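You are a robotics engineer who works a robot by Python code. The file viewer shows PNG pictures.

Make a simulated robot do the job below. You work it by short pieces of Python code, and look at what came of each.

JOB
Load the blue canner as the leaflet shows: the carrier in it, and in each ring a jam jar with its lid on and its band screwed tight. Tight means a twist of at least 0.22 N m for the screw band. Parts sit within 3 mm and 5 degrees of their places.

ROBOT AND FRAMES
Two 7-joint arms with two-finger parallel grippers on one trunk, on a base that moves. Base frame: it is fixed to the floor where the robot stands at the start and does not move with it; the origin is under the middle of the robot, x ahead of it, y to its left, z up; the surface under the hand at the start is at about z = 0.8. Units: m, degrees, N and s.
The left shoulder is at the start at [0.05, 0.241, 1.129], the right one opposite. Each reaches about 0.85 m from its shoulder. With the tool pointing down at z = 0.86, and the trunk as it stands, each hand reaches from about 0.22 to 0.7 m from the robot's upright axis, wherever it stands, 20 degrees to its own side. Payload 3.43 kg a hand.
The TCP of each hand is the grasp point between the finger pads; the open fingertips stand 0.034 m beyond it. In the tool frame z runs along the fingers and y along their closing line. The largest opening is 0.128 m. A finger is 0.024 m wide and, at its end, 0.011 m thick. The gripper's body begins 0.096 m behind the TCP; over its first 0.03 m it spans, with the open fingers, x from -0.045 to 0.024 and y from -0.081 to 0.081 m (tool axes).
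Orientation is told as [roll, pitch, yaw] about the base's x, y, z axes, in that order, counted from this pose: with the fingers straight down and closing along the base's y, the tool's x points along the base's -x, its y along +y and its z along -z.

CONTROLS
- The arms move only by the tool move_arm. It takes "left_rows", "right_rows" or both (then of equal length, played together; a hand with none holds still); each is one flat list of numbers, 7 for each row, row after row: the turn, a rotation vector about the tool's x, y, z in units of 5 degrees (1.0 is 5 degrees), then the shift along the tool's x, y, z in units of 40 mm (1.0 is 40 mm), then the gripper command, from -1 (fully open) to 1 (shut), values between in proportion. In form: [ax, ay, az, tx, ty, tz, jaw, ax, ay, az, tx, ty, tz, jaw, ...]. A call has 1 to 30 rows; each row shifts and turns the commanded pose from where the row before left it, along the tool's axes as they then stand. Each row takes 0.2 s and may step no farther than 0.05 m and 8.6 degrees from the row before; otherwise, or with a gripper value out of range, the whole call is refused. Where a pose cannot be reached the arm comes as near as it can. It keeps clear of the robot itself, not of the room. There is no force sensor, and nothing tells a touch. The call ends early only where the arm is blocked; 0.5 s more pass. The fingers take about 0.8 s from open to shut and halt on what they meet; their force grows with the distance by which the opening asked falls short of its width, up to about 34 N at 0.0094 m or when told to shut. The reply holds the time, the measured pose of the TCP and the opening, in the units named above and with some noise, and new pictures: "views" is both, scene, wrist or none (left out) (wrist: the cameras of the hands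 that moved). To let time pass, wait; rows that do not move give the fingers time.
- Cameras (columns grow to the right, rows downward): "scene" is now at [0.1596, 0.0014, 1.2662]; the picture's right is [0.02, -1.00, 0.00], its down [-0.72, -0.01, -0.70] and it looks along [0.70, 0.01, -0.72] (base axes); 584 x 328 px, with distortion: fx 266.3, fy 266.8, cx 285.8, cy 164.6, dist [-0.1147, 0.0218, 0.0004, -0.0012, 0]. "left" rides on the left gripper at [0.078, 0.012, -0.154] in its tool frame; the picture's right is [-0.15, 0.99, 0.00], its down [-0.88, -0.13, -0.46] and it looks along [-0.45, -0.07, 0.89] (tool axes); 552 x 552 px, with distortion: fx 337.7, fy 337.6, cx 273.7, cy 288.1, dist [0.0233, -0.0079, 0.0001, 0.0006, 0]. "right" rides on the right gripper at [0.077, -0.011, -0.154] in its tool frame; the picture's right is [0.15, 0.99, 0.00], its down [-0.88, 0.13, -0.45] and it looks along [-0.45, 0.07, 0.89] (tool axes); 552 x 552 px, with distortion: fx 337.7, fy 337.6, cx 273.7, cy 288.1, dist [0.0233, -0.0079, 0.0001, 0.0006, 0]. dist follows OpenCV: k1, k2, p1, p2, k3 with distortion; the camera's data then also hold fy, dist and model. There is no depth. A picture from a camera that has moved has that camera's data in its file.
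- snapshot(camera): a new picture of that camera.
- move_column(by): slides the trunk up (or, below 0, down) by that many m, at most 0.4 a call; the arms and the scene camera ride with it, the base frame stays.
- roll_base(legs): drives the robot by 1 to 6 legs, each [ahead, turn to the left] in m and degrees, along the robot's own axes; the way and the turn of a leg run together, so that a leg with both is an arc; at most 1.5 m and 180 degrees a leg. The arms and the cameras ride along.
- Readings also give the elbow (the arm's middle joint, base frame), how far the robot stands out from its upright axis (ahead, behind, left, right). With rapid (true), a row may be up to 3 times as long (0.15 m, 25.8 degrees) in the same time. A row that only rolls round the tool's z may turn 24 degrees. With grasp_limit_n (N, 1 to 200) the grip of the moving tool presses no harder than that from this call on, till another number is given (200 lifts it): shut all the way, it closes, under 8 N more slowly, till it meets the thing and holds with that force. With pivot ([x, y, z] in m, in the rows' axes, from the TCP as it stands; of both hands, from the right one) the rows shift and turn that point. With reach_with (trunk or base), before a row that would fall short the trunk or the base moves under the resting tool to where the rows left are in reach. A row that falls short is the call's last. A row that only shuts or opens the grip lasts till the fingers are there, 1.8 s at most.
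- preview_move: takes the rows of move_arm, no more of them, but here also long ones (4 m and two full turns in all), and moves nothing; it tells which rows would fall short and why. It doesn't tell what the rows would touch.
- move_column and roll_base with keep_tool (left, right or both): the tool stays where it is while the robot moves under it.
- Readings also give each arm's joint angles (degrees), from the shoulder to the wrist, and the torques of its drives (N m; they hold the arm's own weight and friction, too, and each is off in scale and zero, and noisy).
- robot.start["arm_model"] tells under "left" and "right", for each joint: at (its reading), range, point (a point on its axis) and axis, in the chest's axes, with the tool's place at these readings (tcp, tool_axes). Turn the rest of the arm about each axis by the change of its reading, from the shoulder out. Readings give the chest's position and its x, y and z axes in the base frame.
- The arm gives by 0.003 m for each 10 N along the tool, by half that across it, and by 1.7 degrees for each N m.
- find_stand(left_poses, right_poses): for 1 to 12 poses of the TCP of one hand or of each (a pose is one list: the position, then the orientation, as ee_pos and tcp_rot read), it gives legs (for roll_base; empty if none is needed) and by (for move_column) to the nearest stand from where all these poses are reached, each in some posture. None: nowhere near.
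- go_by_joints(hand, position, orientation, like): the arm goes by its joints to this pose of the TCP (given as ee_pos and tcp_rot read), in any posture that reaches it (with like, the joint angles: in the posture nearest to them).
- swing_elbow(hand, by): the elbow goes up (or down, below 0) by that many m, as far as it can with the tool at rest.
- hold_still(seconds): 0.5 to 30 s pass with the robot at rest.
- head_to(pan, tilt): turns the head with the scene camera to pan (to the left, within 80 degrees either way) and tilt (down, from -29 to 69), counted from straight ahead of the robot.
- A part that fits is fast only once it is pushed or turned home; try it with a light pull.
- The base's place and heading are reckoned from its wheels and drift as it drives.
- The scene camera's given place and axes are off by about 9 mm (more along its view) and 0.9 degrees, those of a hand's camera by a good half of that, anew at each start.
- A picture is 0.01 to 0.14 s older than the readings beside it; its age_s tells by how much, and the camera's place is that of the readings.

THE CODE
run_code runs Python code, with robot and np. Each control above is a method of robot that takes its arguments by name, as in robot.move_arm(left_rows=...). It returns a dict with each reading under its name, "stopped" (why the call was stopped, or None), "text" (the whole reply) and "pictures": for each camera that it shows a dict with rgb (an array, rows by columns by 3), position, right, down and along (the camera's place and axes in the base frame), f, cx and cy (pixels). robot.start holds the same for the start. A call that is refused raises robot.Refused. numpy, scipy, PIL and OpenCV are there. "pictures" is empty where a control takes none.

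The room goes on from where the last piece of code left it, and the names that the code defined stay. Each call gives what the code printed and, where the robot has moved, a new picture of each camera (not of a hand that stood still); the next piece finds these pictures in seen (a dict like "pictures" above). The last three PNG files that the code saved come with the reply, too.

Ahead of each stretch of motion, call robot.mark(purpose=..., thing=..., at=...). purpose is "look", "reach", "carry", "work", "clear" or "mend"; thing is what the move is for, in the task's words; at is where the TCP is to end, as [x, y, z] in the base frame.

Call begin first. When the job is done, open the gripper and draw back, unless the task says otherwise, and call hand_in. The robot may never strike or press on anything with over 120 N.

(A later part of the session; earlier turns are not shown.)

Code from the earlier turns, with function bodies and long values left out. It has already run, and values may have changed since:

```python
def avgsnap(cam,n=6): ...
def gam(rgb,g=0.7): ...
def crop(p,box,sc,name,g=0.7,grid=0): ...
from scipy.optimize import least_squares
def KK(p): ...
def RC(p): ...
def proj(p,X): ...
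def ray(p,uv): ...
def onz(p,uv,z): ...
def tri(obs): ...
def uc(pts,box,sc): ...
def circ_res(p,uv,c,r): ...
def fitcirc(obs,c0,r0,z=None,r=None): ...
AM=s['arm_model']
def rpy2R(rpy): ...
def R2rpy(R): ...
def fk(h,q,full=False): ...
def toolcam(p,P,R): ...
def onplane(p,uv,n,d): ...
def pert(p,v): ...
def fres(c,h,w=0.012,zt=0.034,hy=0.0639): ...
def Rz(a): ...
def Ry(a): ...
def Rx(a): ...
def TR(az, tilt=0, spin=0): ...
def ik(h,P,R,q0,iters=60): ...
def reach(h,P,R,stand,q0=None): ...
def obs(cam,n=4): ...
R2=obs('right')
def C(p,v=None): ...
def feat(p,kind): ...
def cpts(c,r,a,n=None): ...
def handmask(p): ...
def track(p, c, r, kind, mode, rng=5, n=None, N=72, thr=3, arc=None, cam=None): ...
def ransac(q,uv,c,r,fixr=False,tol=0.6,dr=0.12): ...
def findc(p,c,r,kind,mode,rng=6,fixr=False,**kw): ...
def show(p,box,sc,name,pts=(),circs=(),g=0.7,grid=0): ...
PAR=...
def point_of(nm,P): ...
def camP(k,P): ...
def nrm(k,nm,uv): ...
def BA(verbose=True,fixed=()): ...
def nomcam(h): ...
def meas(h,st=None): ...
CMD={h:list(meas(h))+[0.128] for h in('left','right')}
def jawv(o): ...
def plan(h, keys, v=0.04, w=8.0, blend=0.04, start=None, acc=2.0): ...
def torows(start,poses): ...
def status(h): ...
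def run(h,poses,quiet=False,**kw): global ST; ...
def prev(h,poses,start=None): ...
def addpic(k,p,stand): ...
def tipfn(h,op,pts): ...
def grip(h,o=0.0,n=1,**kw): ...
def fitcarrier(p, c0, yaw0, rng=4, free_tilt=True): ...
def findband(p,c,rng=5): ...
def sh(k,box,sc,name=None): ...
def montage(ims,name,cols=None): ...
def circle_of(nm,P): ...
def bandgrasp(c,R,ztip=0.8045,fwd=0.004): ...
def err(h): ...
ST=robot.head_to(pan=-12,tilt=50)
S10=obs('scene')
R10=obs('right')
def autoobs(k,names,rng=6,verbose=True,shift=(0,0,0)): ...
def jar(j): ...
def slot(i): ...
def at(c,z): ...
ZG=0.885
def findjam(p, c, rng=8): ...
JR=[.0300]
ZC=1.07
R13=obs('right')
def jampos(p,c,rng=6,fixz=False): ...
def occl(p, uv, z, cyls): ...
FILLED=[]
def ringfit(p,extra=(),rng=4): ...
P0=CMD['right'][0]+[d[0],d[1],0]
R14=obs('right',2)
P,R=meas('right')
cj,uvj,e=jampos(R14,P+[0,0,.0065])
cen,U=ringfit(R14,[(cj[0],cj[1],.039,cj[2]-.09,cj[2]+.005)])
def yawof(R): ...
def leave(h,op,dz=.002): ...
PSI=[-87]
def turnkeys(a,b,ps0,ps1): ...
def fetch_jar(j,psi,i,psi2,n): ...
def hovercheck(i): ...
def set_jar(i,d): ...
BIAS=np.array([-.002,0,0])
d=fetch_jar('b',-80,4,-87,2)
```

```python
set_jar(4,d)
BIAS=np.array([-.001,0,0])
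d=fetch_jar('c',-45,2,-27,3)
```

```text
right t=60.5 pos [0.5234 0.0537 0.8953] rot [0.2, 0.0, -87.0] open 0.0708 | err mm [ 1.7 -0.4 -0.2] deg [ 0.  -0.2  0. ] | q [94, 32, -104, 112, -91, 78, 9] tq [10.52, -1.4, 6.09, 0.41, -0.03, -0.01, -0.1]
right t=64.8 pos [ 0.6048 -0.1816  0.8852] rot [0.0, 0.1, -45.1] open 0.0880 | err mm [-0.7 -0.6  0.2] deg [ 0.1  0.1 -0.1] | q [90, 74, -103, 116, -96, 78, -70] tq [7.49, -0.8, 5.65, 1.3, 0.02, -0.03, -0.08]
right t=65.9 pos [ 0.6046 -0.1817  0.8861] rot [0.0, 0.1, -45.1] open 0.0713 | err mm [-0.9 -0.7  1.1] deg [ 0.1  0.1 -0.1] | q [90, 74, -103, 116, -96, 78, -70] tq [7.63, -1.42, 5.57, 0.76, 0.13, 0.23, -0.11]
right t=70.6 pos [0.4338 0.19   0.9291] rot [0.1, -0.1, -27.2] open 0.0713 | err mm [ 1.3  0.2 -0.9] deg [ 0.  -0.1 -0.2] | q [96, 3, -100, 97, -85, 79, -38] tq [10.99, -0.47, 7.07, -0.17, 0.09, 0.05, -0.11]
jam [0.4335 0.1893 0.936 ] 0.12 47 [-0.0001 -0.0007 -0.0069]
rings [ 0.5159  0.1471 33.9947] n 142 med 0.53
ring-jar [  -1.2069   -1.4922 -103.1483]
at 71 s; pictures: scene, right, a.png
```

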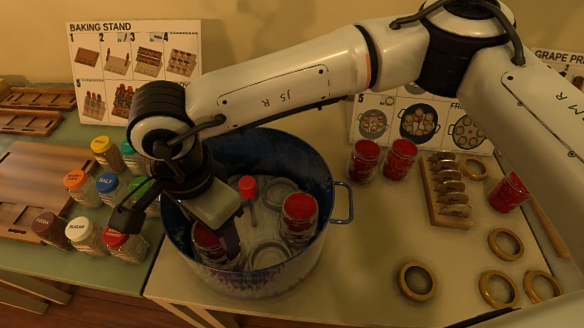

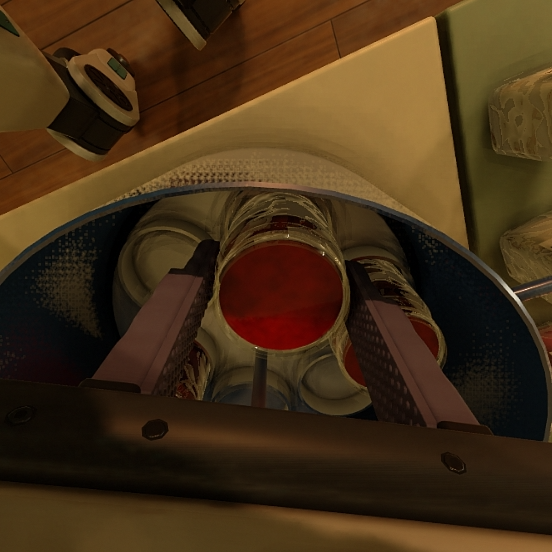

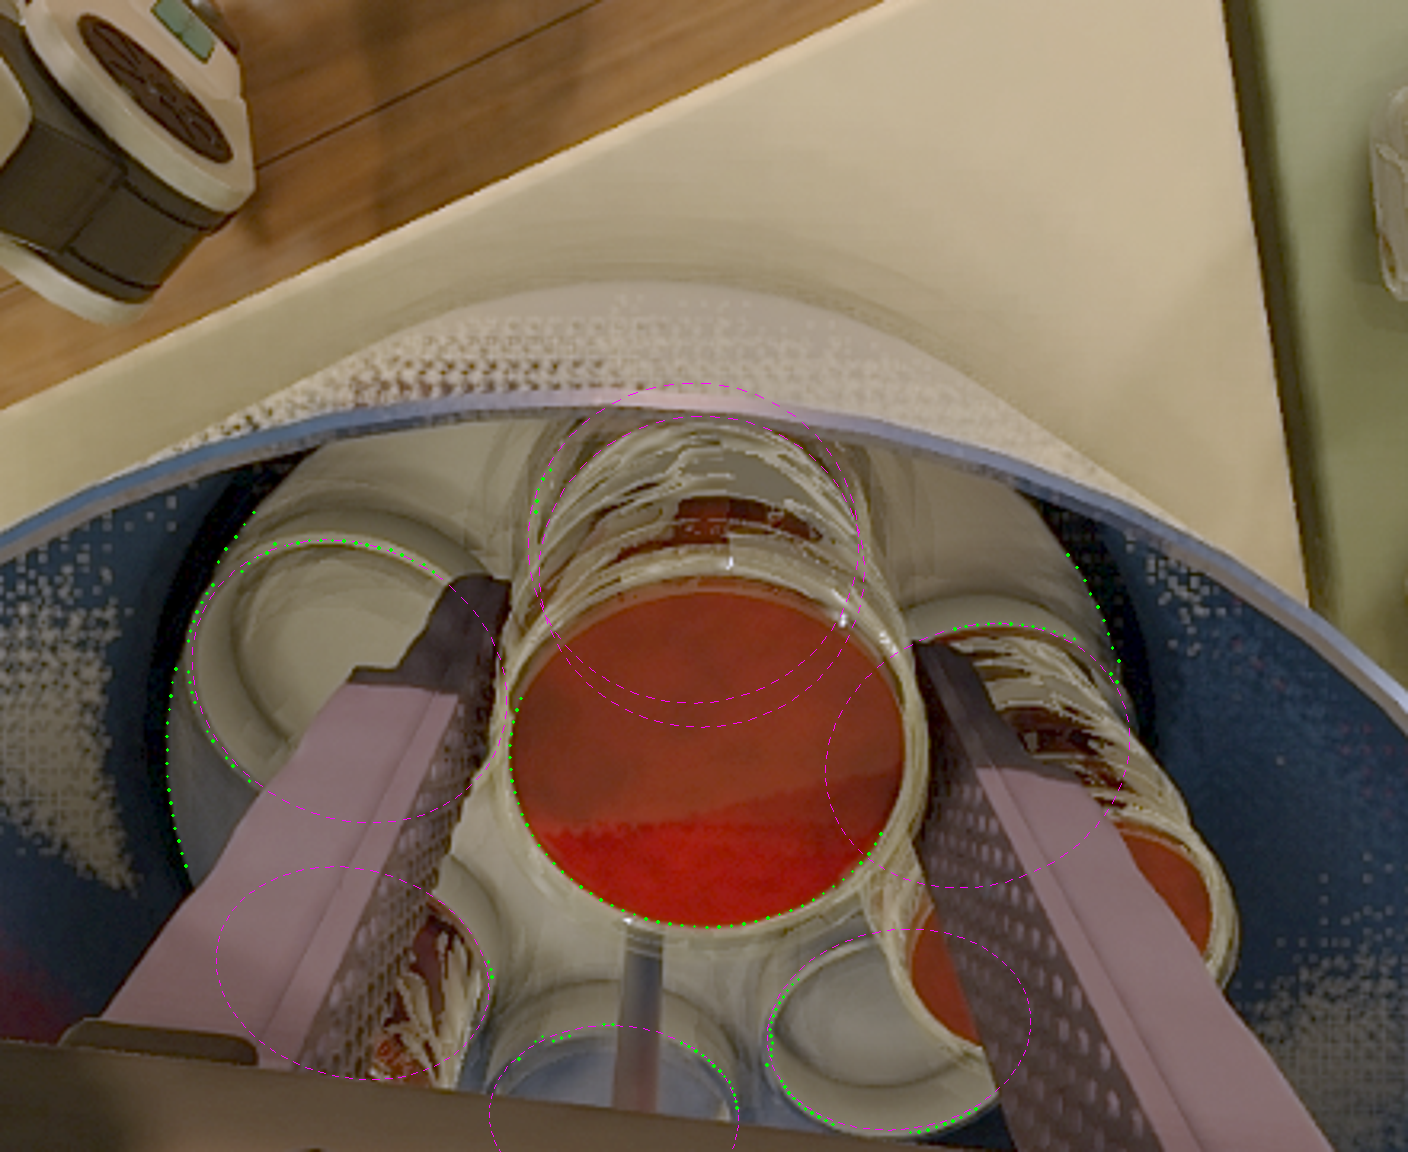

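```python
def set_jar(i,d):
    P0=CMD['right'][0]+[d[0],d[1],0]
    run('right',plan('right',[(at(P0,.921),),(at(P0,.8948),)],v=0.01,blend=.004))
    z=ST['right_ee_pos'][2];assert z<.901,z
    FILLED.append(i)
set_jar(2,d*[1,.8,0])
BIAS=np.array([-.001,-.0005,0])
d=fetch_jar('d',-45,5,-27,4)
```

```text
right t=71.9 pos [0.4326 0.1892 0.8983] rot [0.1, -0.1, -27.2] open 0.0713 | err mm [1.3 0.6 3.5] deg [ 0.  -0.1 -0.2] | q [93, 2, -103, 96, -88, 77, -38] tq [8.72, -1.79, 4.54, -0.1, -0.24, -0.57, -0.11]
right t=76.9 pos [ 0.7113 -0.0791  0.8852] rot [-0.4, -0.2, -45.1] open 0.0882 | err mm [ 1.5 -0.3  0.2] deg [-0.4  0.1 -0.1] | q [90, 47, -102, 84, -89, 78, -76] tq [10.9, -1.38, 5.8, 0.35, -0.02, -0.05, -0.02]
right t=78.0 pos [ 0.7096 -0.0793  0.8856] rot [-0.3, -0.2, -45.1] open 0.0714 | err mm [-0.2 -0.5  0.6] deg [-0.4  0.1 -0.1] | q [90, 47, -102, 85, -89, 78, -76] tq [11.02, -0.77, 5.86, 0.35, 0.08, 0.08, -0.04]
right t=81.7 pos [0.5997 0.1049 0.9305] rot [-0.2, -0.2, -27.3] open 0.0714 | err mm [ 1.  -0.9  0.5] deg [-0.3 -0.1 -0.3] | q [95, 22, -100, 89, -86, 82, -65] tq [12.81, -0.04, 7.12, 0.26, -0.03, -0.03, -0.07]
jam [0.5961 0.1062 0.939 ] 0.21 44 [ 0.0037 -0.0006 -0.0085]
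rings [ 0.5155  0.1487 33.9335] n 178 med 0.39
ring-jar [   2.94      1.7031 -106.1355]
at 82 s; pictures: scene, right, a.png
```

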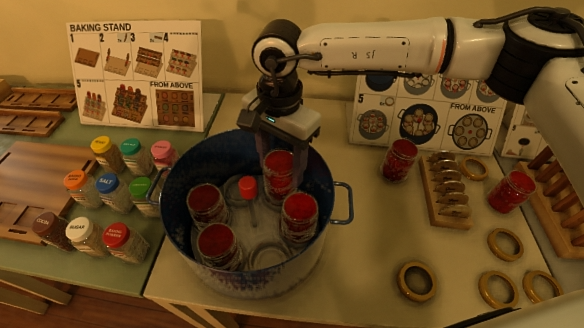

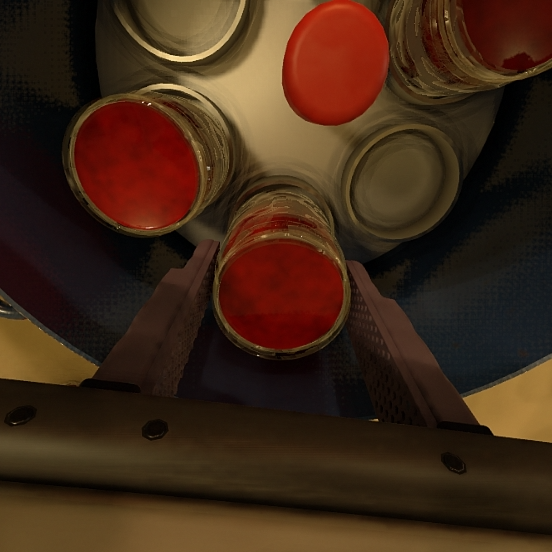

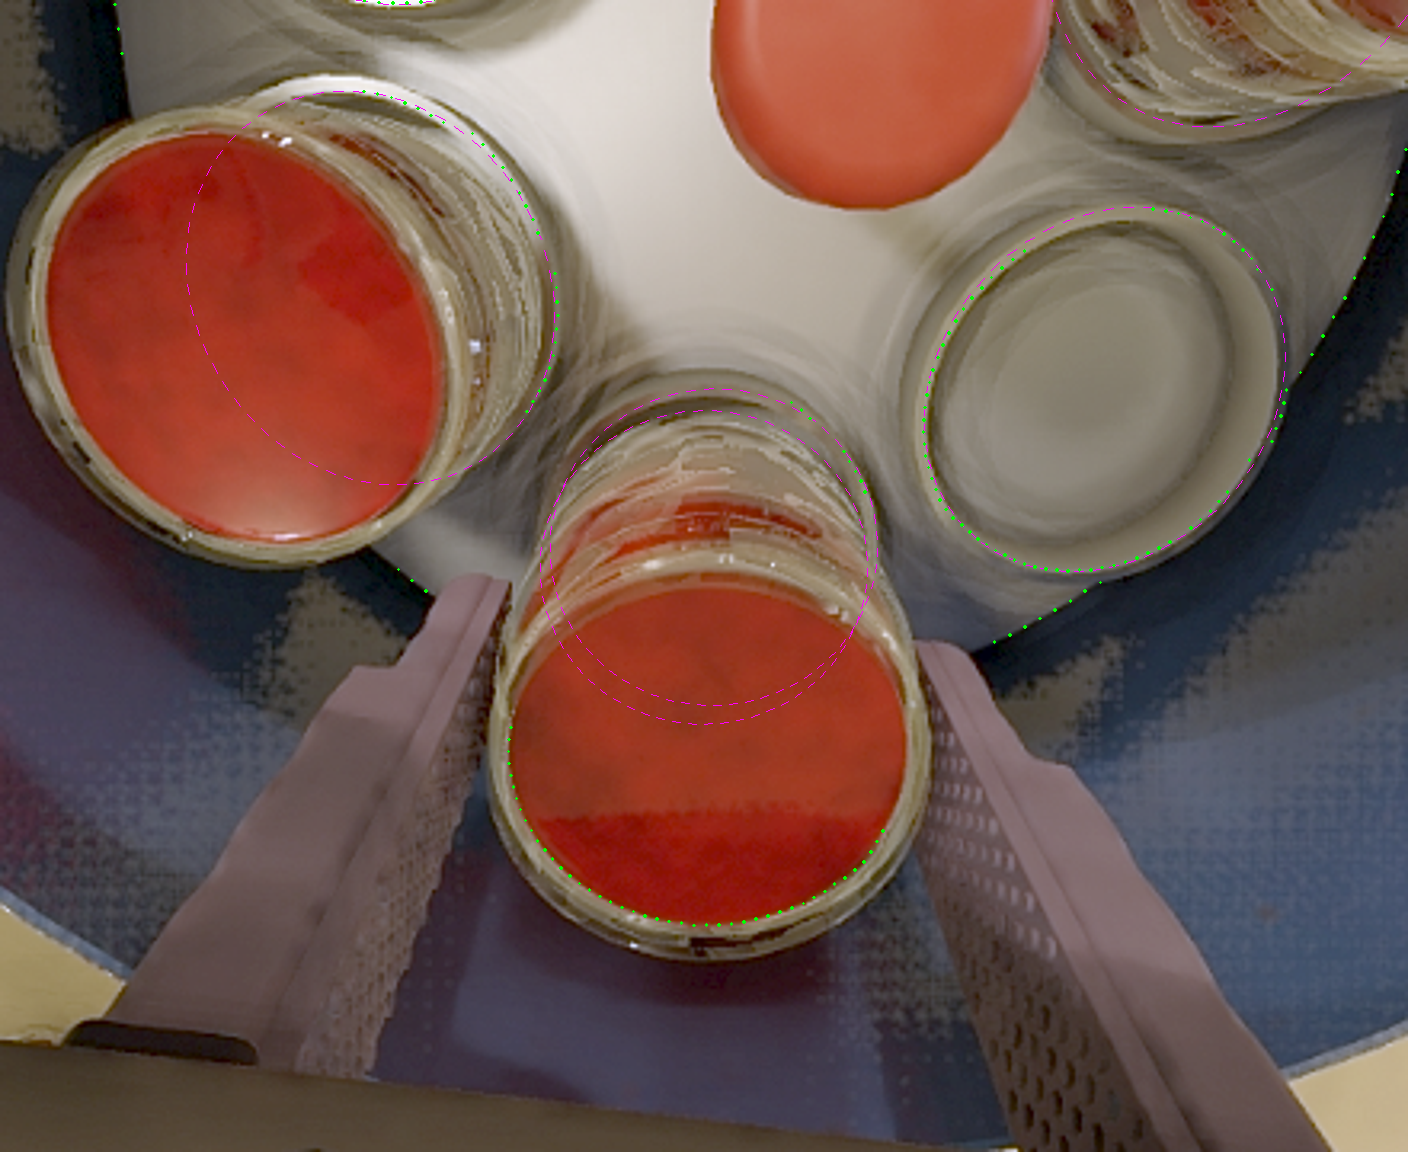

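```python
def hovercheck(i):
    p=obs('right');P,R=meas('right');cj,uvj,e=jampos(p,P+[0,0,.0067],fixz=True);print('jam',cj,e,len(uvj),R.T@(cj-P))
    cen,U=ringfit(p,[(cj[0],cj[1],.039,cj[2]-.09,cj[2]+.005)]);d=cen[i]-cj;print('ring-jar',d*1000)
    show(p,(60,60,500,420),2.5,'a.png',U+[uvj],[(c,PAR['rr']) for c in cen]+[(cj-[0,0,.085],.036)],g=.55)
    return d
set_jar(5,np.array([.0022,.0018,0]))
BIAS=np.array([0,0,0])
d=fetch_jar('e',10,0,28,5)
```

```text
right t=83.1 pos [0.601  0.1079 0.8977] rot [-0.3, -0.2, -27.4] open 0.0714 | err mm [0.1 0.3 2.9] deg [-0.4 -0.  -0.4] | q [91, 22, -102, 86, -88, 79, -66] tq [11.13, -1.35, 6.01, 0.22, -0.39, -1.11, -0.13]
right t=87.6 pos [ 0.7289 -0.1688  0.8856] rot [-0.3, -0.1, 10.0] open 0.0881 | err mm [ 1.  -0.5  0.6] deg [-0.3 -0.2 -0. ] | q [89, 58, -100, 84, -90, 78, -142] tq [9.9, -0.91, 5.93, 0.65, 0.0, -0.04, -0.03]
right t=88.6 pos [ 0.7284 -0.1682  0.8844] rot [-0.3, -0.2, 10.1] open 0.0714 | err mm [ 0.5  0.1 -0.6] deg [-0.3 -0.2  0.1] | q [89, 58, -100, 84, -90, 78, -142] tq [10.23, -0.5, 5.7, 0.41, -0.01, 0.15, -0.05]
right t=93.2 pos [0.5953 0.198  0.9302] rot [-0.3, 0.0, 28.0] open 0.0714 | err mm [ 0.9 -1.1  0.2] deg [-0.3 -0.1  0. ] | q [93, 5, -99, 68, -84, 83, -124] tq [14.28, 0.04, 6.63, -0.11, 0.09, 0.23, -0.08]
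jam [0.5956 0.196  0.9369] 0.47 41 [ 0.0007 -0.0019 -0.0067]
rings [ 0.5176  0.147  33.3211] n 75 med 0.34
ring-jar [  -0.2341    2.0827 -104.0523]
at 93 s; pictures: scene, right, a.png
```

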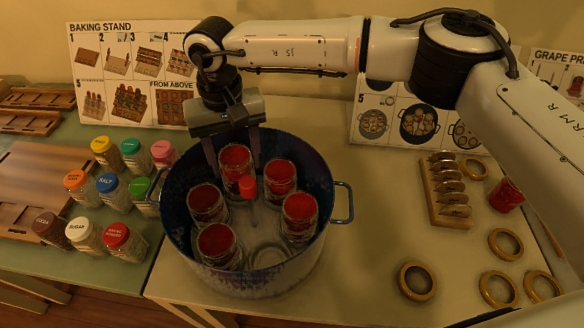

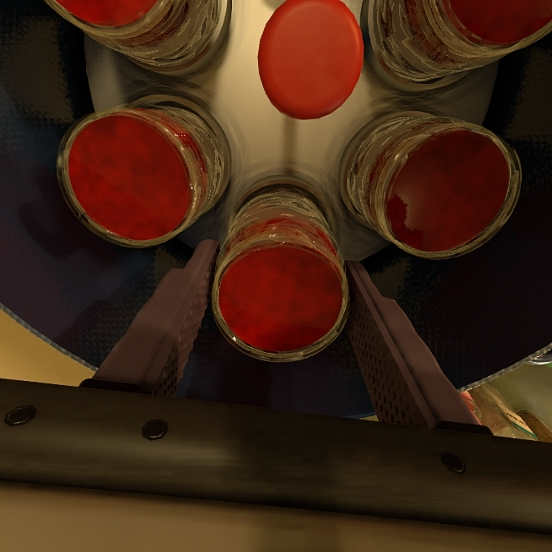

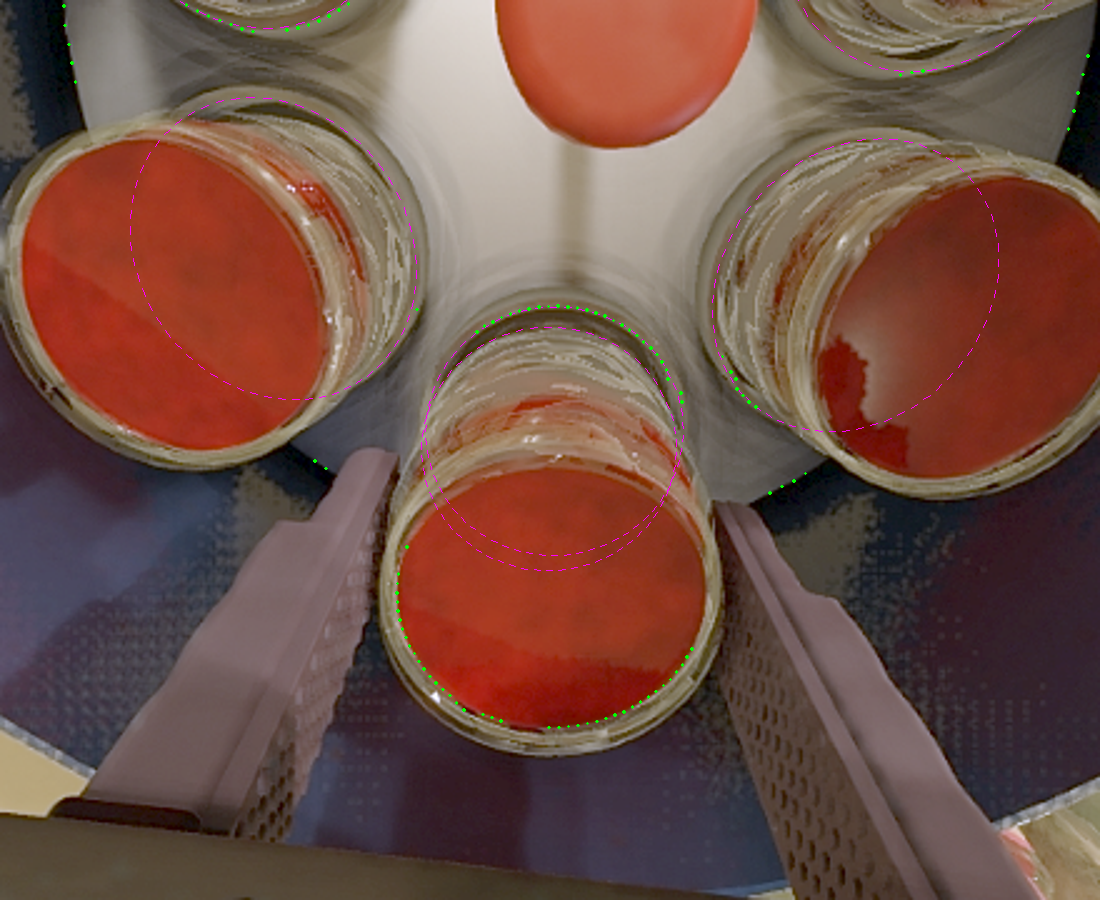

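```python
set_jar(0,d*[1,.85,0])
q=C(S10);b=onz(q,[(540,178),(517,165),(560,255)],.825);print(b)
print([onplane(q,(566,135),[1,0,0],x) for x in (b[0][0],)])
print(onz(camP('R2',PAR),[(142,300),(186,398),(135,328),(146,351),(156,372)],.825))
crop(S10,(470,100,584,280),6,'a.png',grid=20)
p1=plan('right',[(at(CMD['right'][0],1.025),),(at(jar('f'),1.015),TR(-45)),(at(jar('f'),ZG),),(at(jar('f'),ZC),),(at(slot(3),ZC),TR(33)),(at(slot(3),.895),)])
prev('right',p1)
```

```text
right t=94.7 pos [0.5957 0.2004 0.8971] rot [-0.3, -0.3, 27.9] open 0.0714 | err mm [ 1.6 -0.5  2.3] deg [-0.1 -0.4 -0.1] | q [90, 4, -100, 66, -86, 80, -124] tq [11.78, -2.14, 4.76, 0.89, 0.28, 0.24, 0.0]
[[ 0.7526 -0.5697  0.825 ]
 [ 0.7895 -0.5175  0.825 ]
 [ 0.5323 -0.5179  0.825 ]]
[array([[ 0.7526, -0.5227,  0.9741]])]
[[ 0.562  -0.5406  0.825 ]
 [ 0.7637 -0.52    0.825 ]
 [ 0.6098 -0.5659  0.825 ]
 [ 0.6554 -0.5614  0.825 ]
 [ 0.7001 -0.5569  0.825 ]]
49 rows: every row is in reach
at 95 s; pictures: scene, right, a.png
```

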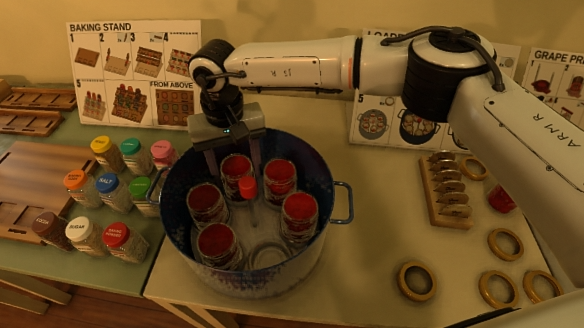

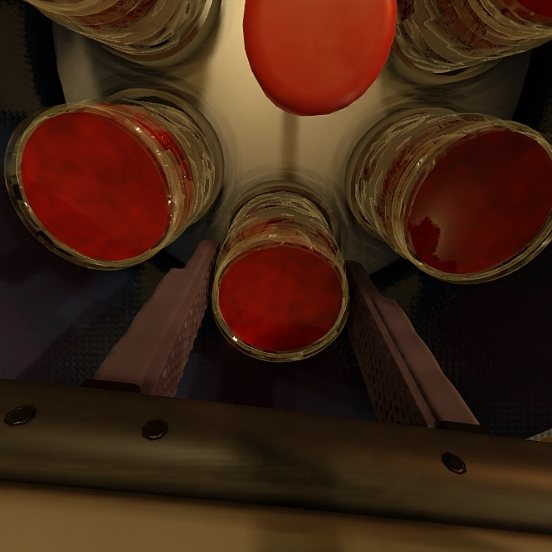

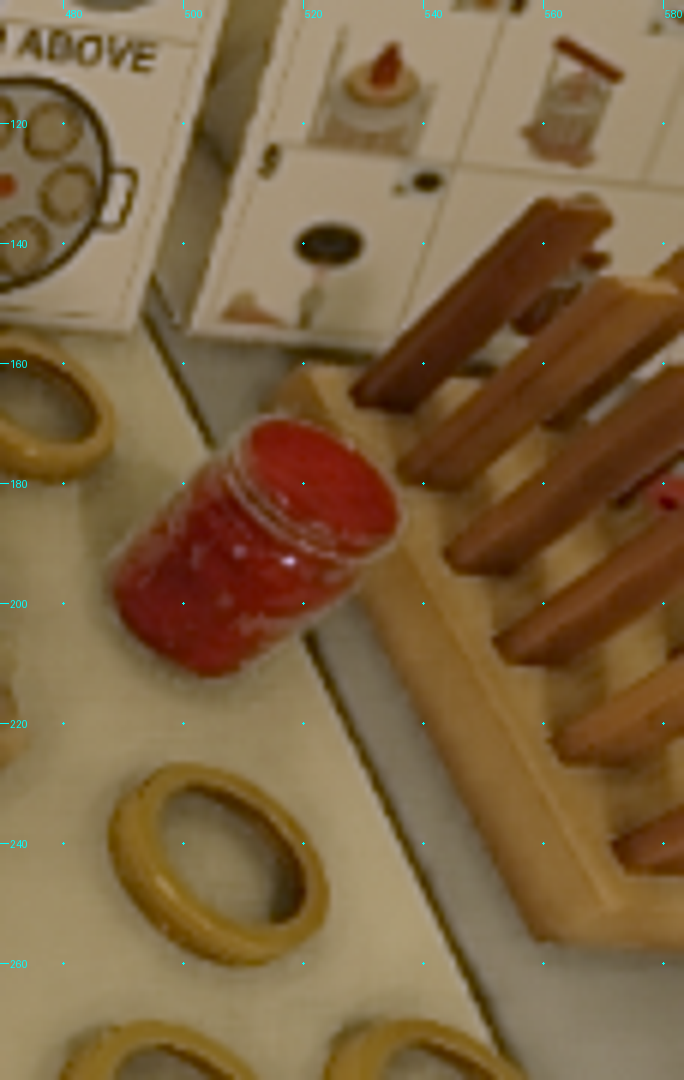

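```python
d=fetch_jar('f',-42,3,33,6)
```

```text
right t=100.8 pos [ 0.6759 -0.4419  0.8864] rot [-0.1, 0.0, -41.8] open 0.0885 | err mm [ 2.  -2.2  1.4] deg [-0.1  0.1  0.2] | q [88, 91, -100, 82, -88, 78, -125] tq [5.33, 0.28, 5.72, 0.62, 0.06, -0.04, -0.05]
right t=102.0 pos [ 0.676  -0.4415  0.8861] rot [-0.1, -0.1, -42.2] open 0.0715 | err mm [ 2.1 -1.8  1.1] deg [-0.1 -0.  -0.2] | q [88, 91, -100, 83, -89, 78, -124] tq [5.28, -0.49, 5.48, 0.15, 0.07, 0.45, -0.09]
right t=107.4 pos [0.4391 0.0971 0.931 ] rot [-0.1, -0.1, 32.7] open 0.0715 | err mm [0.2 0.1 1. ] deg [-0.  -0.1 -0.3] | q [91, 20, -95, 117, -92, 86, -94] tq [10.53, -1.66, 6.7, 0.72, 0.07, 0.04, -0.02]
jam [0.4375 0.0934 0.9377] 0.19 42 [ 0.0033 -0.0023 -0.0067]
rings [ 0.5158  0.1468 33.2998] n 108 med 0.47
ring-jar [   0.5253    2.2713 -104.8523]
at 107 s; pictures: scene, right, a.png
```

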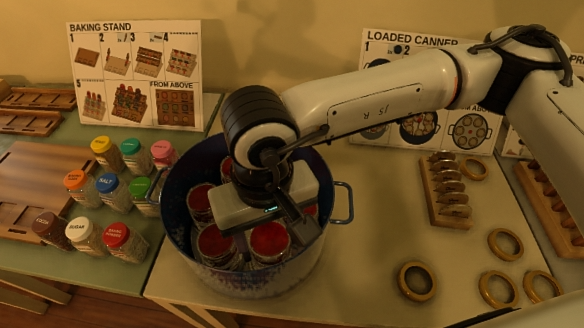

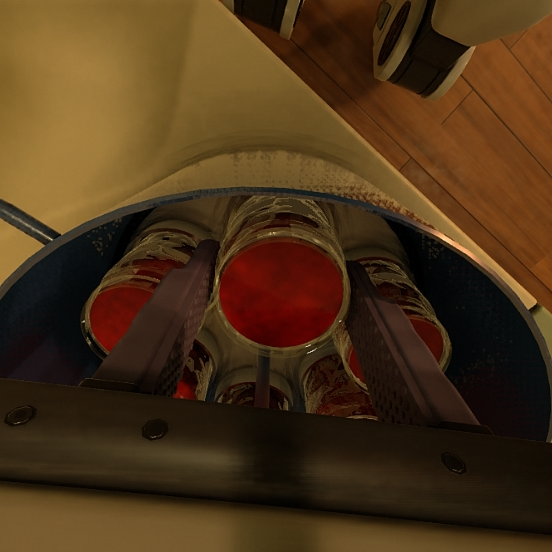

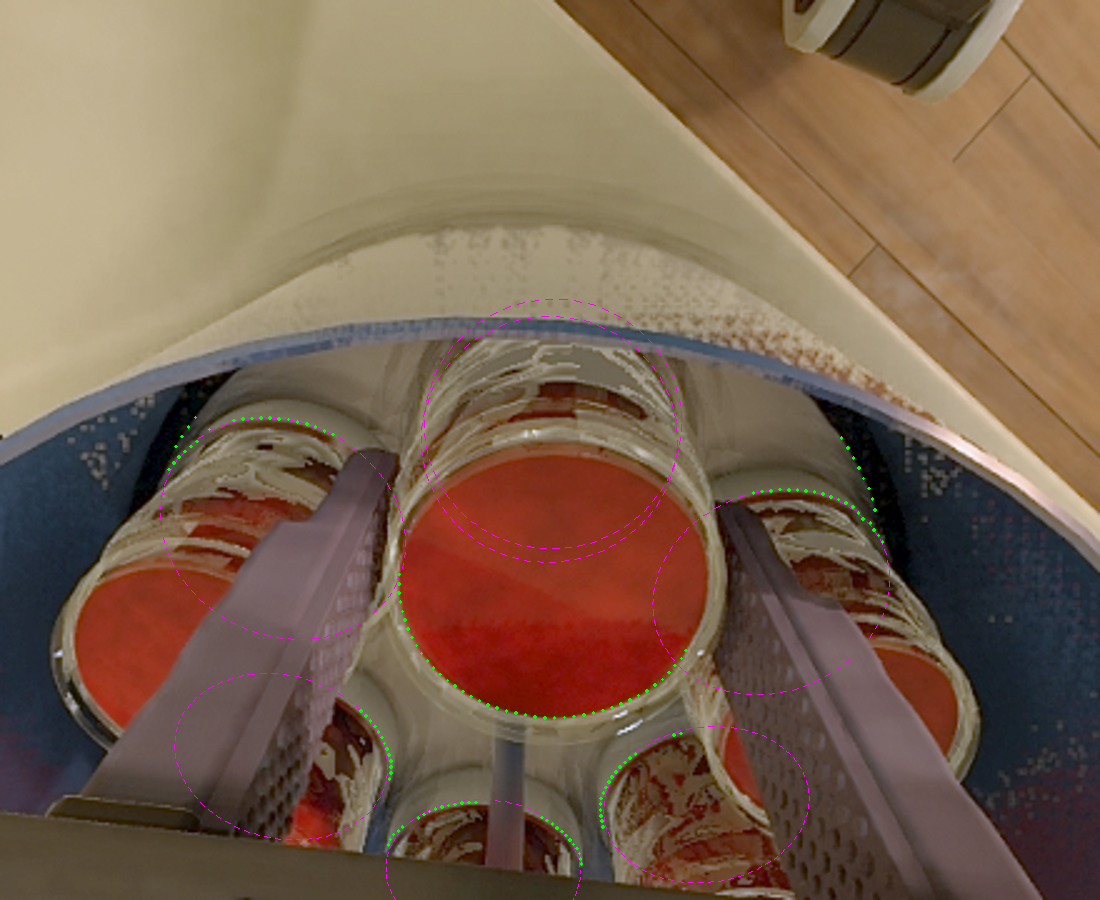

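```python
set_jar(3,d*[1,.85,0])
P0=CMD['right'][0]
robot.mark(purpose='clear',thing='jam jar 6',at=at(P0,1.04).tolist())
leave('right',.082,.003)
run('right',plan('right',[(at(P0,1.0),None,.082),(at(P0,1.06)+[.02,-.01,0],TR(20),.082)],v=.04,blend=.02))
R15=obs('right');S15=obs('scene')
crop(R15,(60,100,520,440),3,'a.png',g=.55)
montage([crop(R10,(15,80,165,280),5,None,grid=20),crop(R2,(265,270,365,420),6.6,None,grid=20)],'b.png')
crop(S15,(405,135,495,240),11,'c.png',grid=10)
```

```text
right t=108.7 pos [0.44   0.0979 0.8984] rot [-0.1, -0.1, 32.7] open 0.0715 | err mm [ 0.6 -1.   3.6] deg [-0.  -0.1 -0.3] | q [87, 20, -98, 115, -96, 83, -94] tq [8.69, -1.58, 4.57, 0.66, -0.26, -0.42, -0.03]
right t=111.5 pos [0.4605 0.0888 1.0611] rot [0.1, 0.1, 19.9] open 0.0823 | err mm [ 1.1 -0.1  1.1] deg [ 0.1  0.1 -0.1] | q [103, 23, -83, 112, -74, 96, -87] tq [9.99, -1.3, 5.55, -1.05, 0.14, 0.2, -0.05]
at 111 s; pictures: scene, right, a.png, b.png, c.png
```

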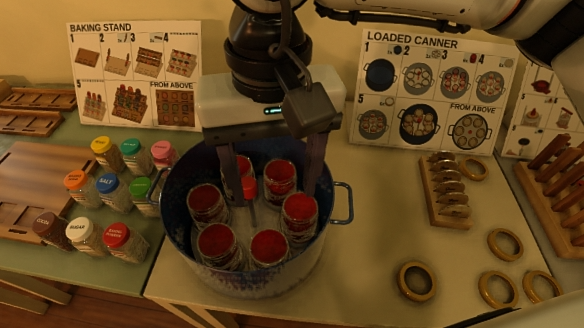

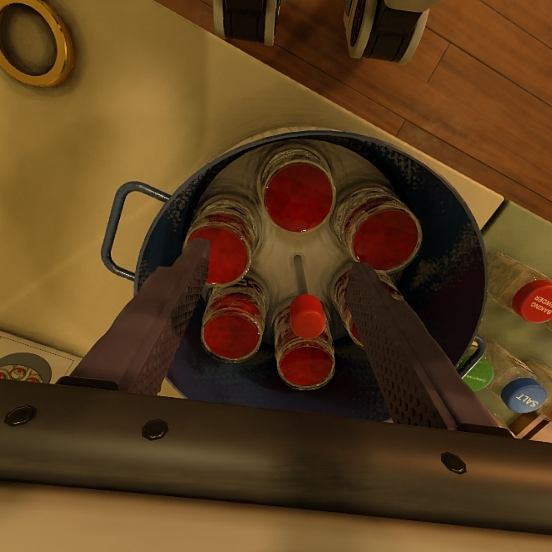

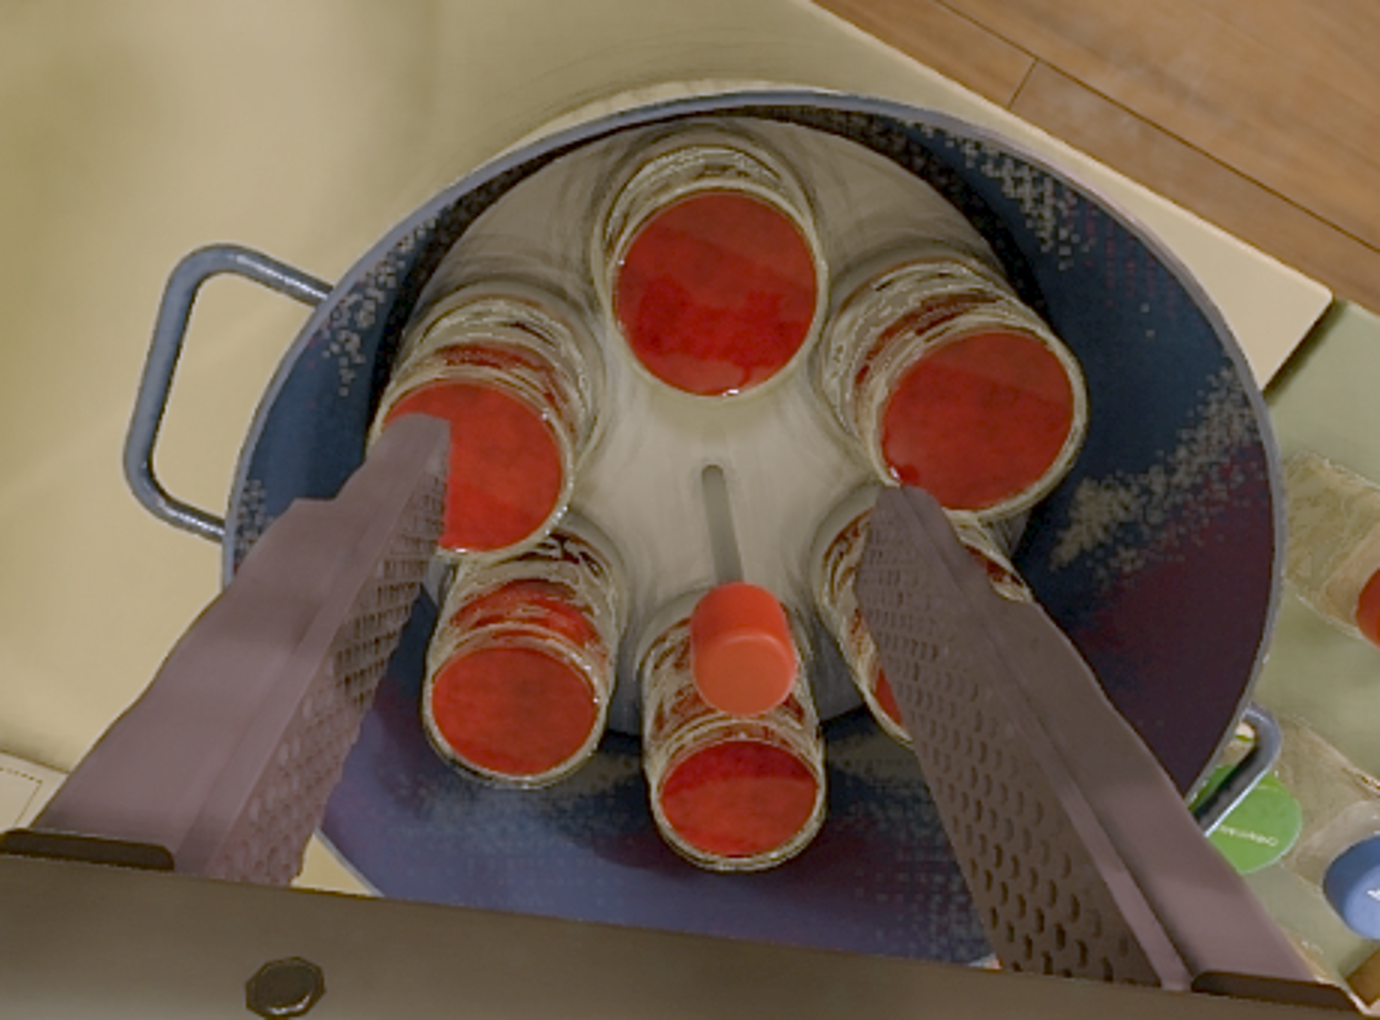

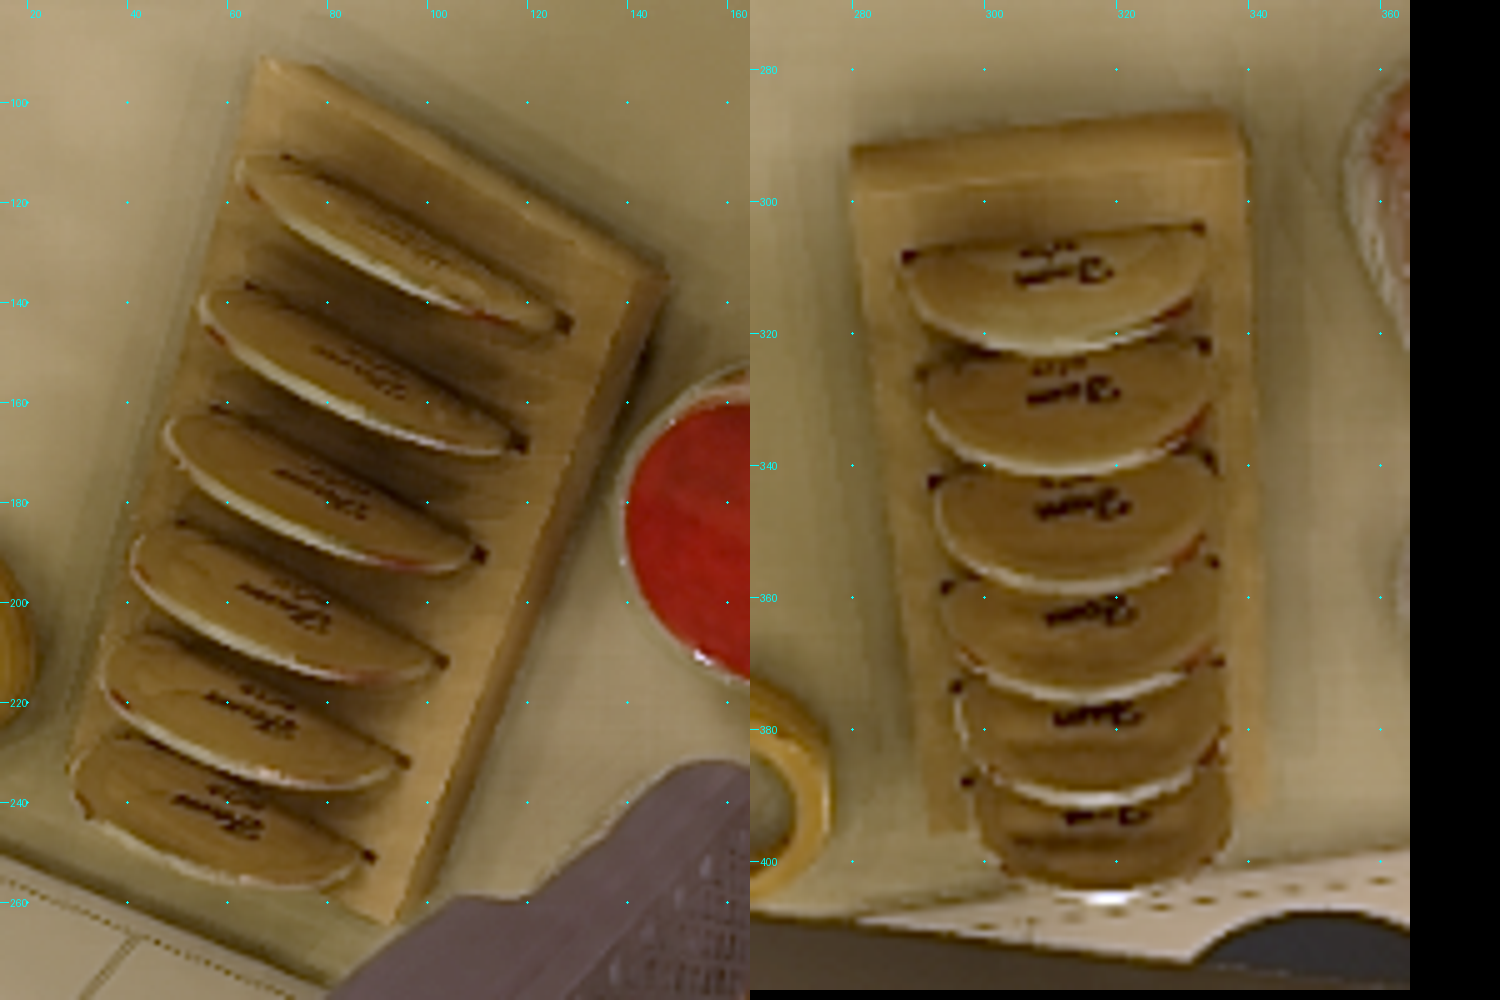

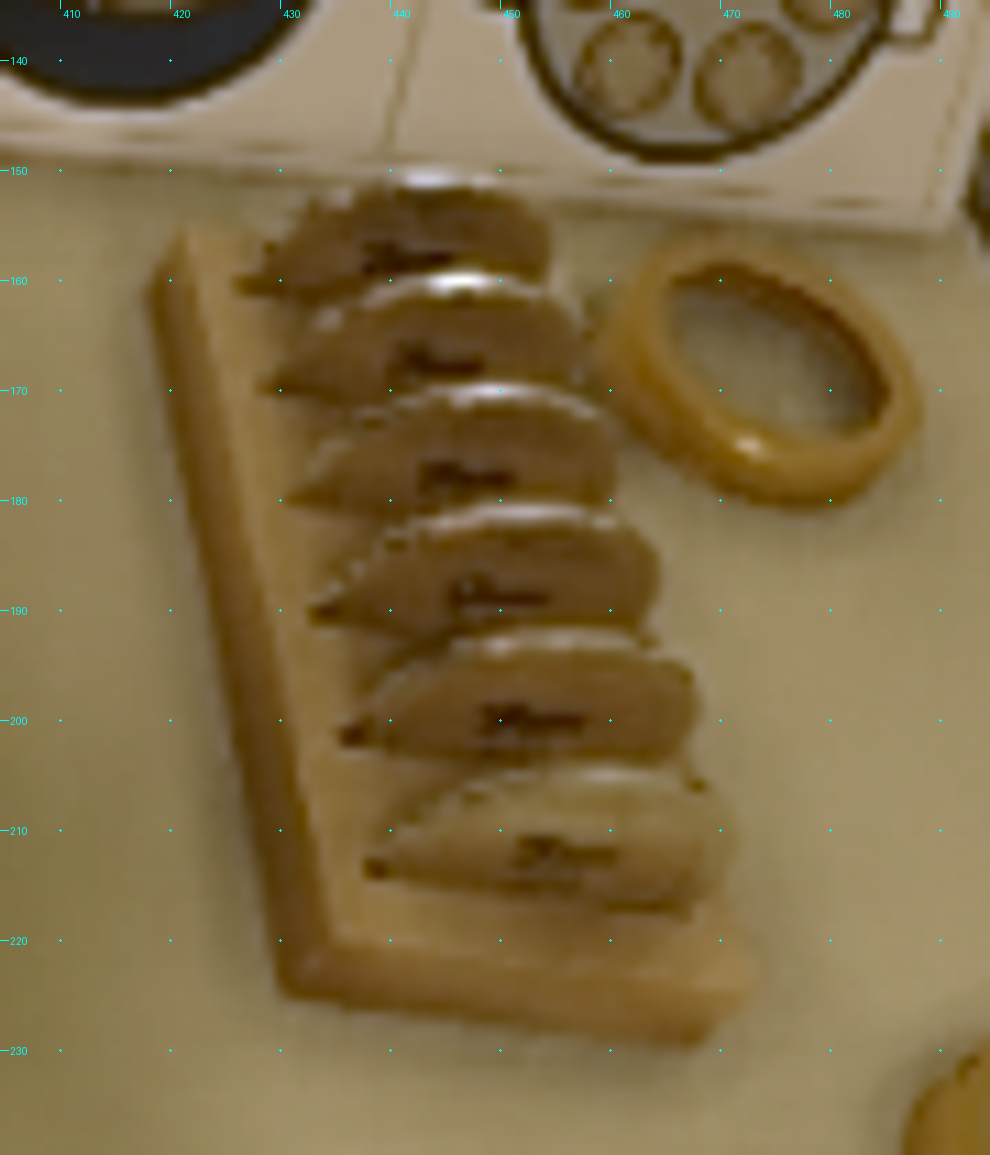

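```python
q10=camP('R10',PAR);q2=camP('R2',PAR);q0=camP('R0',PAR);qs=C(S15)
a=uc([(565,323),(519,444),(480,553),(442,662),(404,762),(369,856)],(15,80),5)
b=uc([(1198-750,228),(1204-750,346),(1209-750,458),(1214-750,562),(1218-750,661),(1222-750,752)],(265,270),6.6)
c=uc([(375,868),(350,738),(320,612),(295,498),(268,388),(247,287)],(405,135),11)
for i in range(6): print(tri([(q10,a[i]),(q2,b[i]),(qs,c[i])]))
b2=uc([(908-750,256),(921-750,373),(934-750,482),(946-750,587),(957-750,686),(967-750,780)],(265,270),6.6)
print(onz(q2,b2,.823))
l10=[uc(x,(15,80),5) for x in ([(239,172),(270,213),(330,254),(400,290),(470,316),(530,328)],[(202,305),(230,352),(290,393),(360,424),(430,448),(490,452)],[(167,430),(195,476),(260,520),(330,550),(400,568),(455,568)],[(133,560),(160,604),(230,646),(300,670),(360,680),(420,676)],[(105,680),(140,720),(200,755),(270,776),(330,786),(380,778)],[(72,775),(100,828),(160,862),(230,880),(290,887),(340,880)])]
l2=[uc(np.array(x)-[750,0],(265,270),6.6) for x in ([(908,280),(950,326),(1000,345),(1060,350),(1130,336),(1190,300)],[(927,415),(965,455),(1020,470),(1080,471),(1150,453),(1205,412)],[(937,520),(970,563),(1030,585),(1090,586),(1160,570),(1208,535)],[(953,635),(990,676),(1040,693),(1100,696),(1170,678),(1215,645)],[(958,720),(990,770),(1040,795),(1100,800),(1170,783),(1220,745)],[(975,820),(1010,872),(1060,892),(1110,897),(1180,880),(1228,835)])]
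ls=[uc(x,(405,135),11) for x in ([(400,848),(470,795),(540,778),(610,773),(700,790),(735,830)],[(375,705),(430,665),(500,645),(570,640),(670,660),(700,700)],[(350,580),(400,540),(460,520),(530,513),(620,525),(660,570)],[(320,465),(370,420),(430,398),(500,390),(590,410),(620,450)],[(295,350),(335,318),(400,290),(465,281),(545,297),(585,340)],[(272,250),(320,208),(370,188),(430,178),(505,190),(550,230)])]
LIDS=[]
for i in range(6):
    def f(v):
        n=Rz(v[4])@Ry(v[5])@[1,0,0];out=[]
        for q,uv in((q10,l10[i]),(q2,l2[i]),(qs,ls[i])):
            U=proj(q,cpts(v[:3],v[3],np.radians(np.arange(0,360,.25)),n));out+=list(np.min(np.linalg.norm(U[None]-uv[:,None],axis=2),axis=1))
        return np.r_[out,(v[4]-0)*.05,v[5]*.1,(v[3]-.033)*300]
    o=least_squares(f,[.615+.033*i,-.29,.838,.033,0,0],x_scale=[1e-3]*4+[1,1],diff_step=None,loss='soft_l1');print(o.x,np.sqrt(np.mean(o.fun**2)).round(2));LIDS.append(o.x)
```

```text
(array([ 0.6016, -0.2548,  0.8255]), [array([-0.5, -0.2]), array([0.2, 0.1]), array([-0.2,  0.1])])
(array([ 0.6336, -0.2549,  0.826 ]), [array([-0.3, -0.5]), array([0. , 0.1]), array([-0.3, -0.1])])
(array([ 0.6652, -0.2546,  0.8264]), [array([-0.5,  0.2]), array([ 0.2, -0.1]), array([-0. ,  0.2])])
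(array([ 0.6974, -0.2545,  0.8259]), [array([-0.6, -0.3]), array([0.2, 0.1]), array([-0.2,  0.1])])
(array([ 0.7298, -0.2546,  0.8254]), [array([-0.3, -0.1]), array([0.1, 0.3]), array([-0.1,  0.2])])
(array([ 0.7609, -0.2546,  0.8256]), [array([-0.3, -0.4]), array([0.1, 0.6]), array([-0.3,  0.2])])
[[ 0.6027 -0.3221  0.823 ]
 [ 0.6353 -0.3221  0.823 ]
 [ 0.6674 -0.3219  0.823 ]
 [ 0.6999 -0.3218  0.823 ]
 [ 0.7321 -0.3218  0.823 ]
 [ 0.7642 -0.3219  0.823 ]]
[ 0.6019 -0.2894  0.8354  0.0329 -1.5388  1.9276] 0.2
[ 0.6354 -0.2891  0.8358  0.033  -0.0948 -0.7032] 0.28
[ 0.6669 -0.2884  0.8371  0.0333 -0.1779 -2.3595] 0.27
[ 0.6984 -0.2876  0.8364  0.0337  0.8476 -0.2514] 0.24
[ 0.7289 -0.2879  0.8368  0.0341 -0.6344 -0.7199] 0.26
[ 0.7625 -0.2875  0.8365  0.0336  0.9587 -1.3624] 0.29
at 111 s; pictures: none, as the robot has not moved
```

```python
def chest(st=None):
    st=st or ST;return np.array(st['chest position']),np.array(st['chest axes'])
cp,ca=chest();print(cp,ca)
def tolocal(P,R,stand=None):
    if stand is None: cp,ca=chest();return ca.T@(P-cp),ca.T@R
    M=Rz(stand[2]);return M.T@(P-np.array([stand[0],stand[1],stand[3]])),M.T@R
Pl,Rl=tolocal(*meas('right'));print(Pl,fk('right',ST['right_joint angles'])[0])
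rs=np.random.RandomState(1)
def sols(h,P,R,stand=None,n=60):
    Pl,Rl=tolocal(np.array(P),R,stand);rg=np.array(AM[h]['range']);out=[]
    for i in range(n):
        q,e=ik(h,Pl,Rl,rs.uniform(rg[:,0],rg[:,1]),40)
        if e<1e-3 and all(np.abs(q-x).max()>18 for x in out): out.append(q)
    out.sort(key=lambda q:(q[5]>0,q[0]));return out
def lidgrasp(i,tilt=65,az=0,c=None):
    R=TR(az,tilt,180);a=np.radians(90-tilt);c=np.array([.602+.032*i,-.2882,.836]) if c is None else c
    low=np.array([.0045-.0075*np.tan(a),0,-.0075])  # lower corner of the fingertip
    return c+Rz(az)@low+R[:,0]*.012-R[:,2]*.034,R
for tilt in(65,55):
  for i in(0,5):
    P,R=lidgrasp(i,tilt);print('lid',i,tilt,P)
    for q in sols('right',P,R): print('  ',np.round(q).astype(int),np.round(ca@fk('right',q,True)[2][3]+cp,2))
```

```text
[ 0.1182 -0.0002  1.1911] [[ 0.9274  0.3741 -0.0001]
 [-0.3741  0.9274  0.    ]
 [ 0.0001  0.      1.    ]]
[ 0.2841  0.2106 -0.13  ] [ 0.3505 -0.0455 -0.1293]
lid 0 65 [ 0.5773 -0.2882  0.8537]
   [ -4   0 -12 111  12 -44 167] [ 0.08 -0.24  0.88]
   [   1   14  -23  111    6  -42 -172] [ 0.07 -0.31  0.89]
   [   8   25  -35  111   -1  -41 -152] [ 0.08 -0.37  0.91]
   [  26   40  -60  111  -11  -43 -119] [ 0.12 -0.46  0.97]
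   [ 51  44 -91 111 -17 -48 -92] [ 0.17 -0.5   1.04]
   [  91   27 -143  111  -18  -60  -48] [ 0.29 -0.47  1.18]
   [  -5  -12   -4  111 -164   47  -31] [ 0.09 -0.18  0.89]
   [ 46  44 -85 111 164  47  83] [ 0.16 -0.49  1.03]
   [  79   37 -126  111  161   55  116] [ 0.24 -0.5   1.13]
lid 5 65 [ 0.7373 -0.2882  0.8537]
   [ 24 -22   6  74  10 -38 144] [ 0.24 -0.19  0.94]
   [ 25  -6 -16  74   9 -35 172] [ 0.23 -0.26  0.92]
   [  28    2  -28   74    8  -34 -172] [ 0.22 -0.31  0.93]
   [  45   19  -63   74    1  -32 -128] [ 0.25 -0.4   0.99]
   [  58   22  -85   74   -3  -32 -103] [ 0.27 -0.43  1.04]
   [  71   21 -107   74   -6  -33  -79] [ 0.3  -0.43  1.09]
   [  87   12 -135   74   -9  -36  -47] [ 0.34 -0.4   1.16]
lid 0 55 [ 0.5803 -0.2882  0.8578]
   [  1 -22   1 112   5 -63 146] [ 0.14 -0.14  0.9 ]
   [  3  -2 -13 112   8 -61 170] [ 0.11 -0.24  0.88]
   [   7   13  -24  112    9  -59 -172] [ 0.11 -0.32  0.89]
   [  62   43  -96  112    5  -51 -100] [ 0.2  -0.5   1.08]
   [  99   25 -143  112   -2  -50  -53] [ 0.29 -0.46  1.22]
lid 5 55 [ 0.7403 -0.2882  0.8578]
   [ 30 -11 -10  73   4 -50 169] [ 0.25 -0.24  0.94]
   [  36    4  -34   73   13  -47 -168] [ 0.25 -0.33  0.95]
   [  64   21  -85   73   22  -37 -122] [ 0.29 -0.43  1.06]
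   [  78   19 -109   73   22  -32  -98] [ 0.31 -0.43  1.12]
   [  87   14 -125   73   19  -28  -80] [ 0.33 -0.41  1.16]
   [  97    4 -147   73    9  -25  -47] [ 0.36 -0.37  1.21]
   [  51   17  -63   73 -160   42   39] [ 0.27 -0.4   1.01]
   [  78   19 -109   73 -158   32   82] [ 0.31 -0.43  1.12]
at 111 s; pictures: none, as the robot has not moved
```

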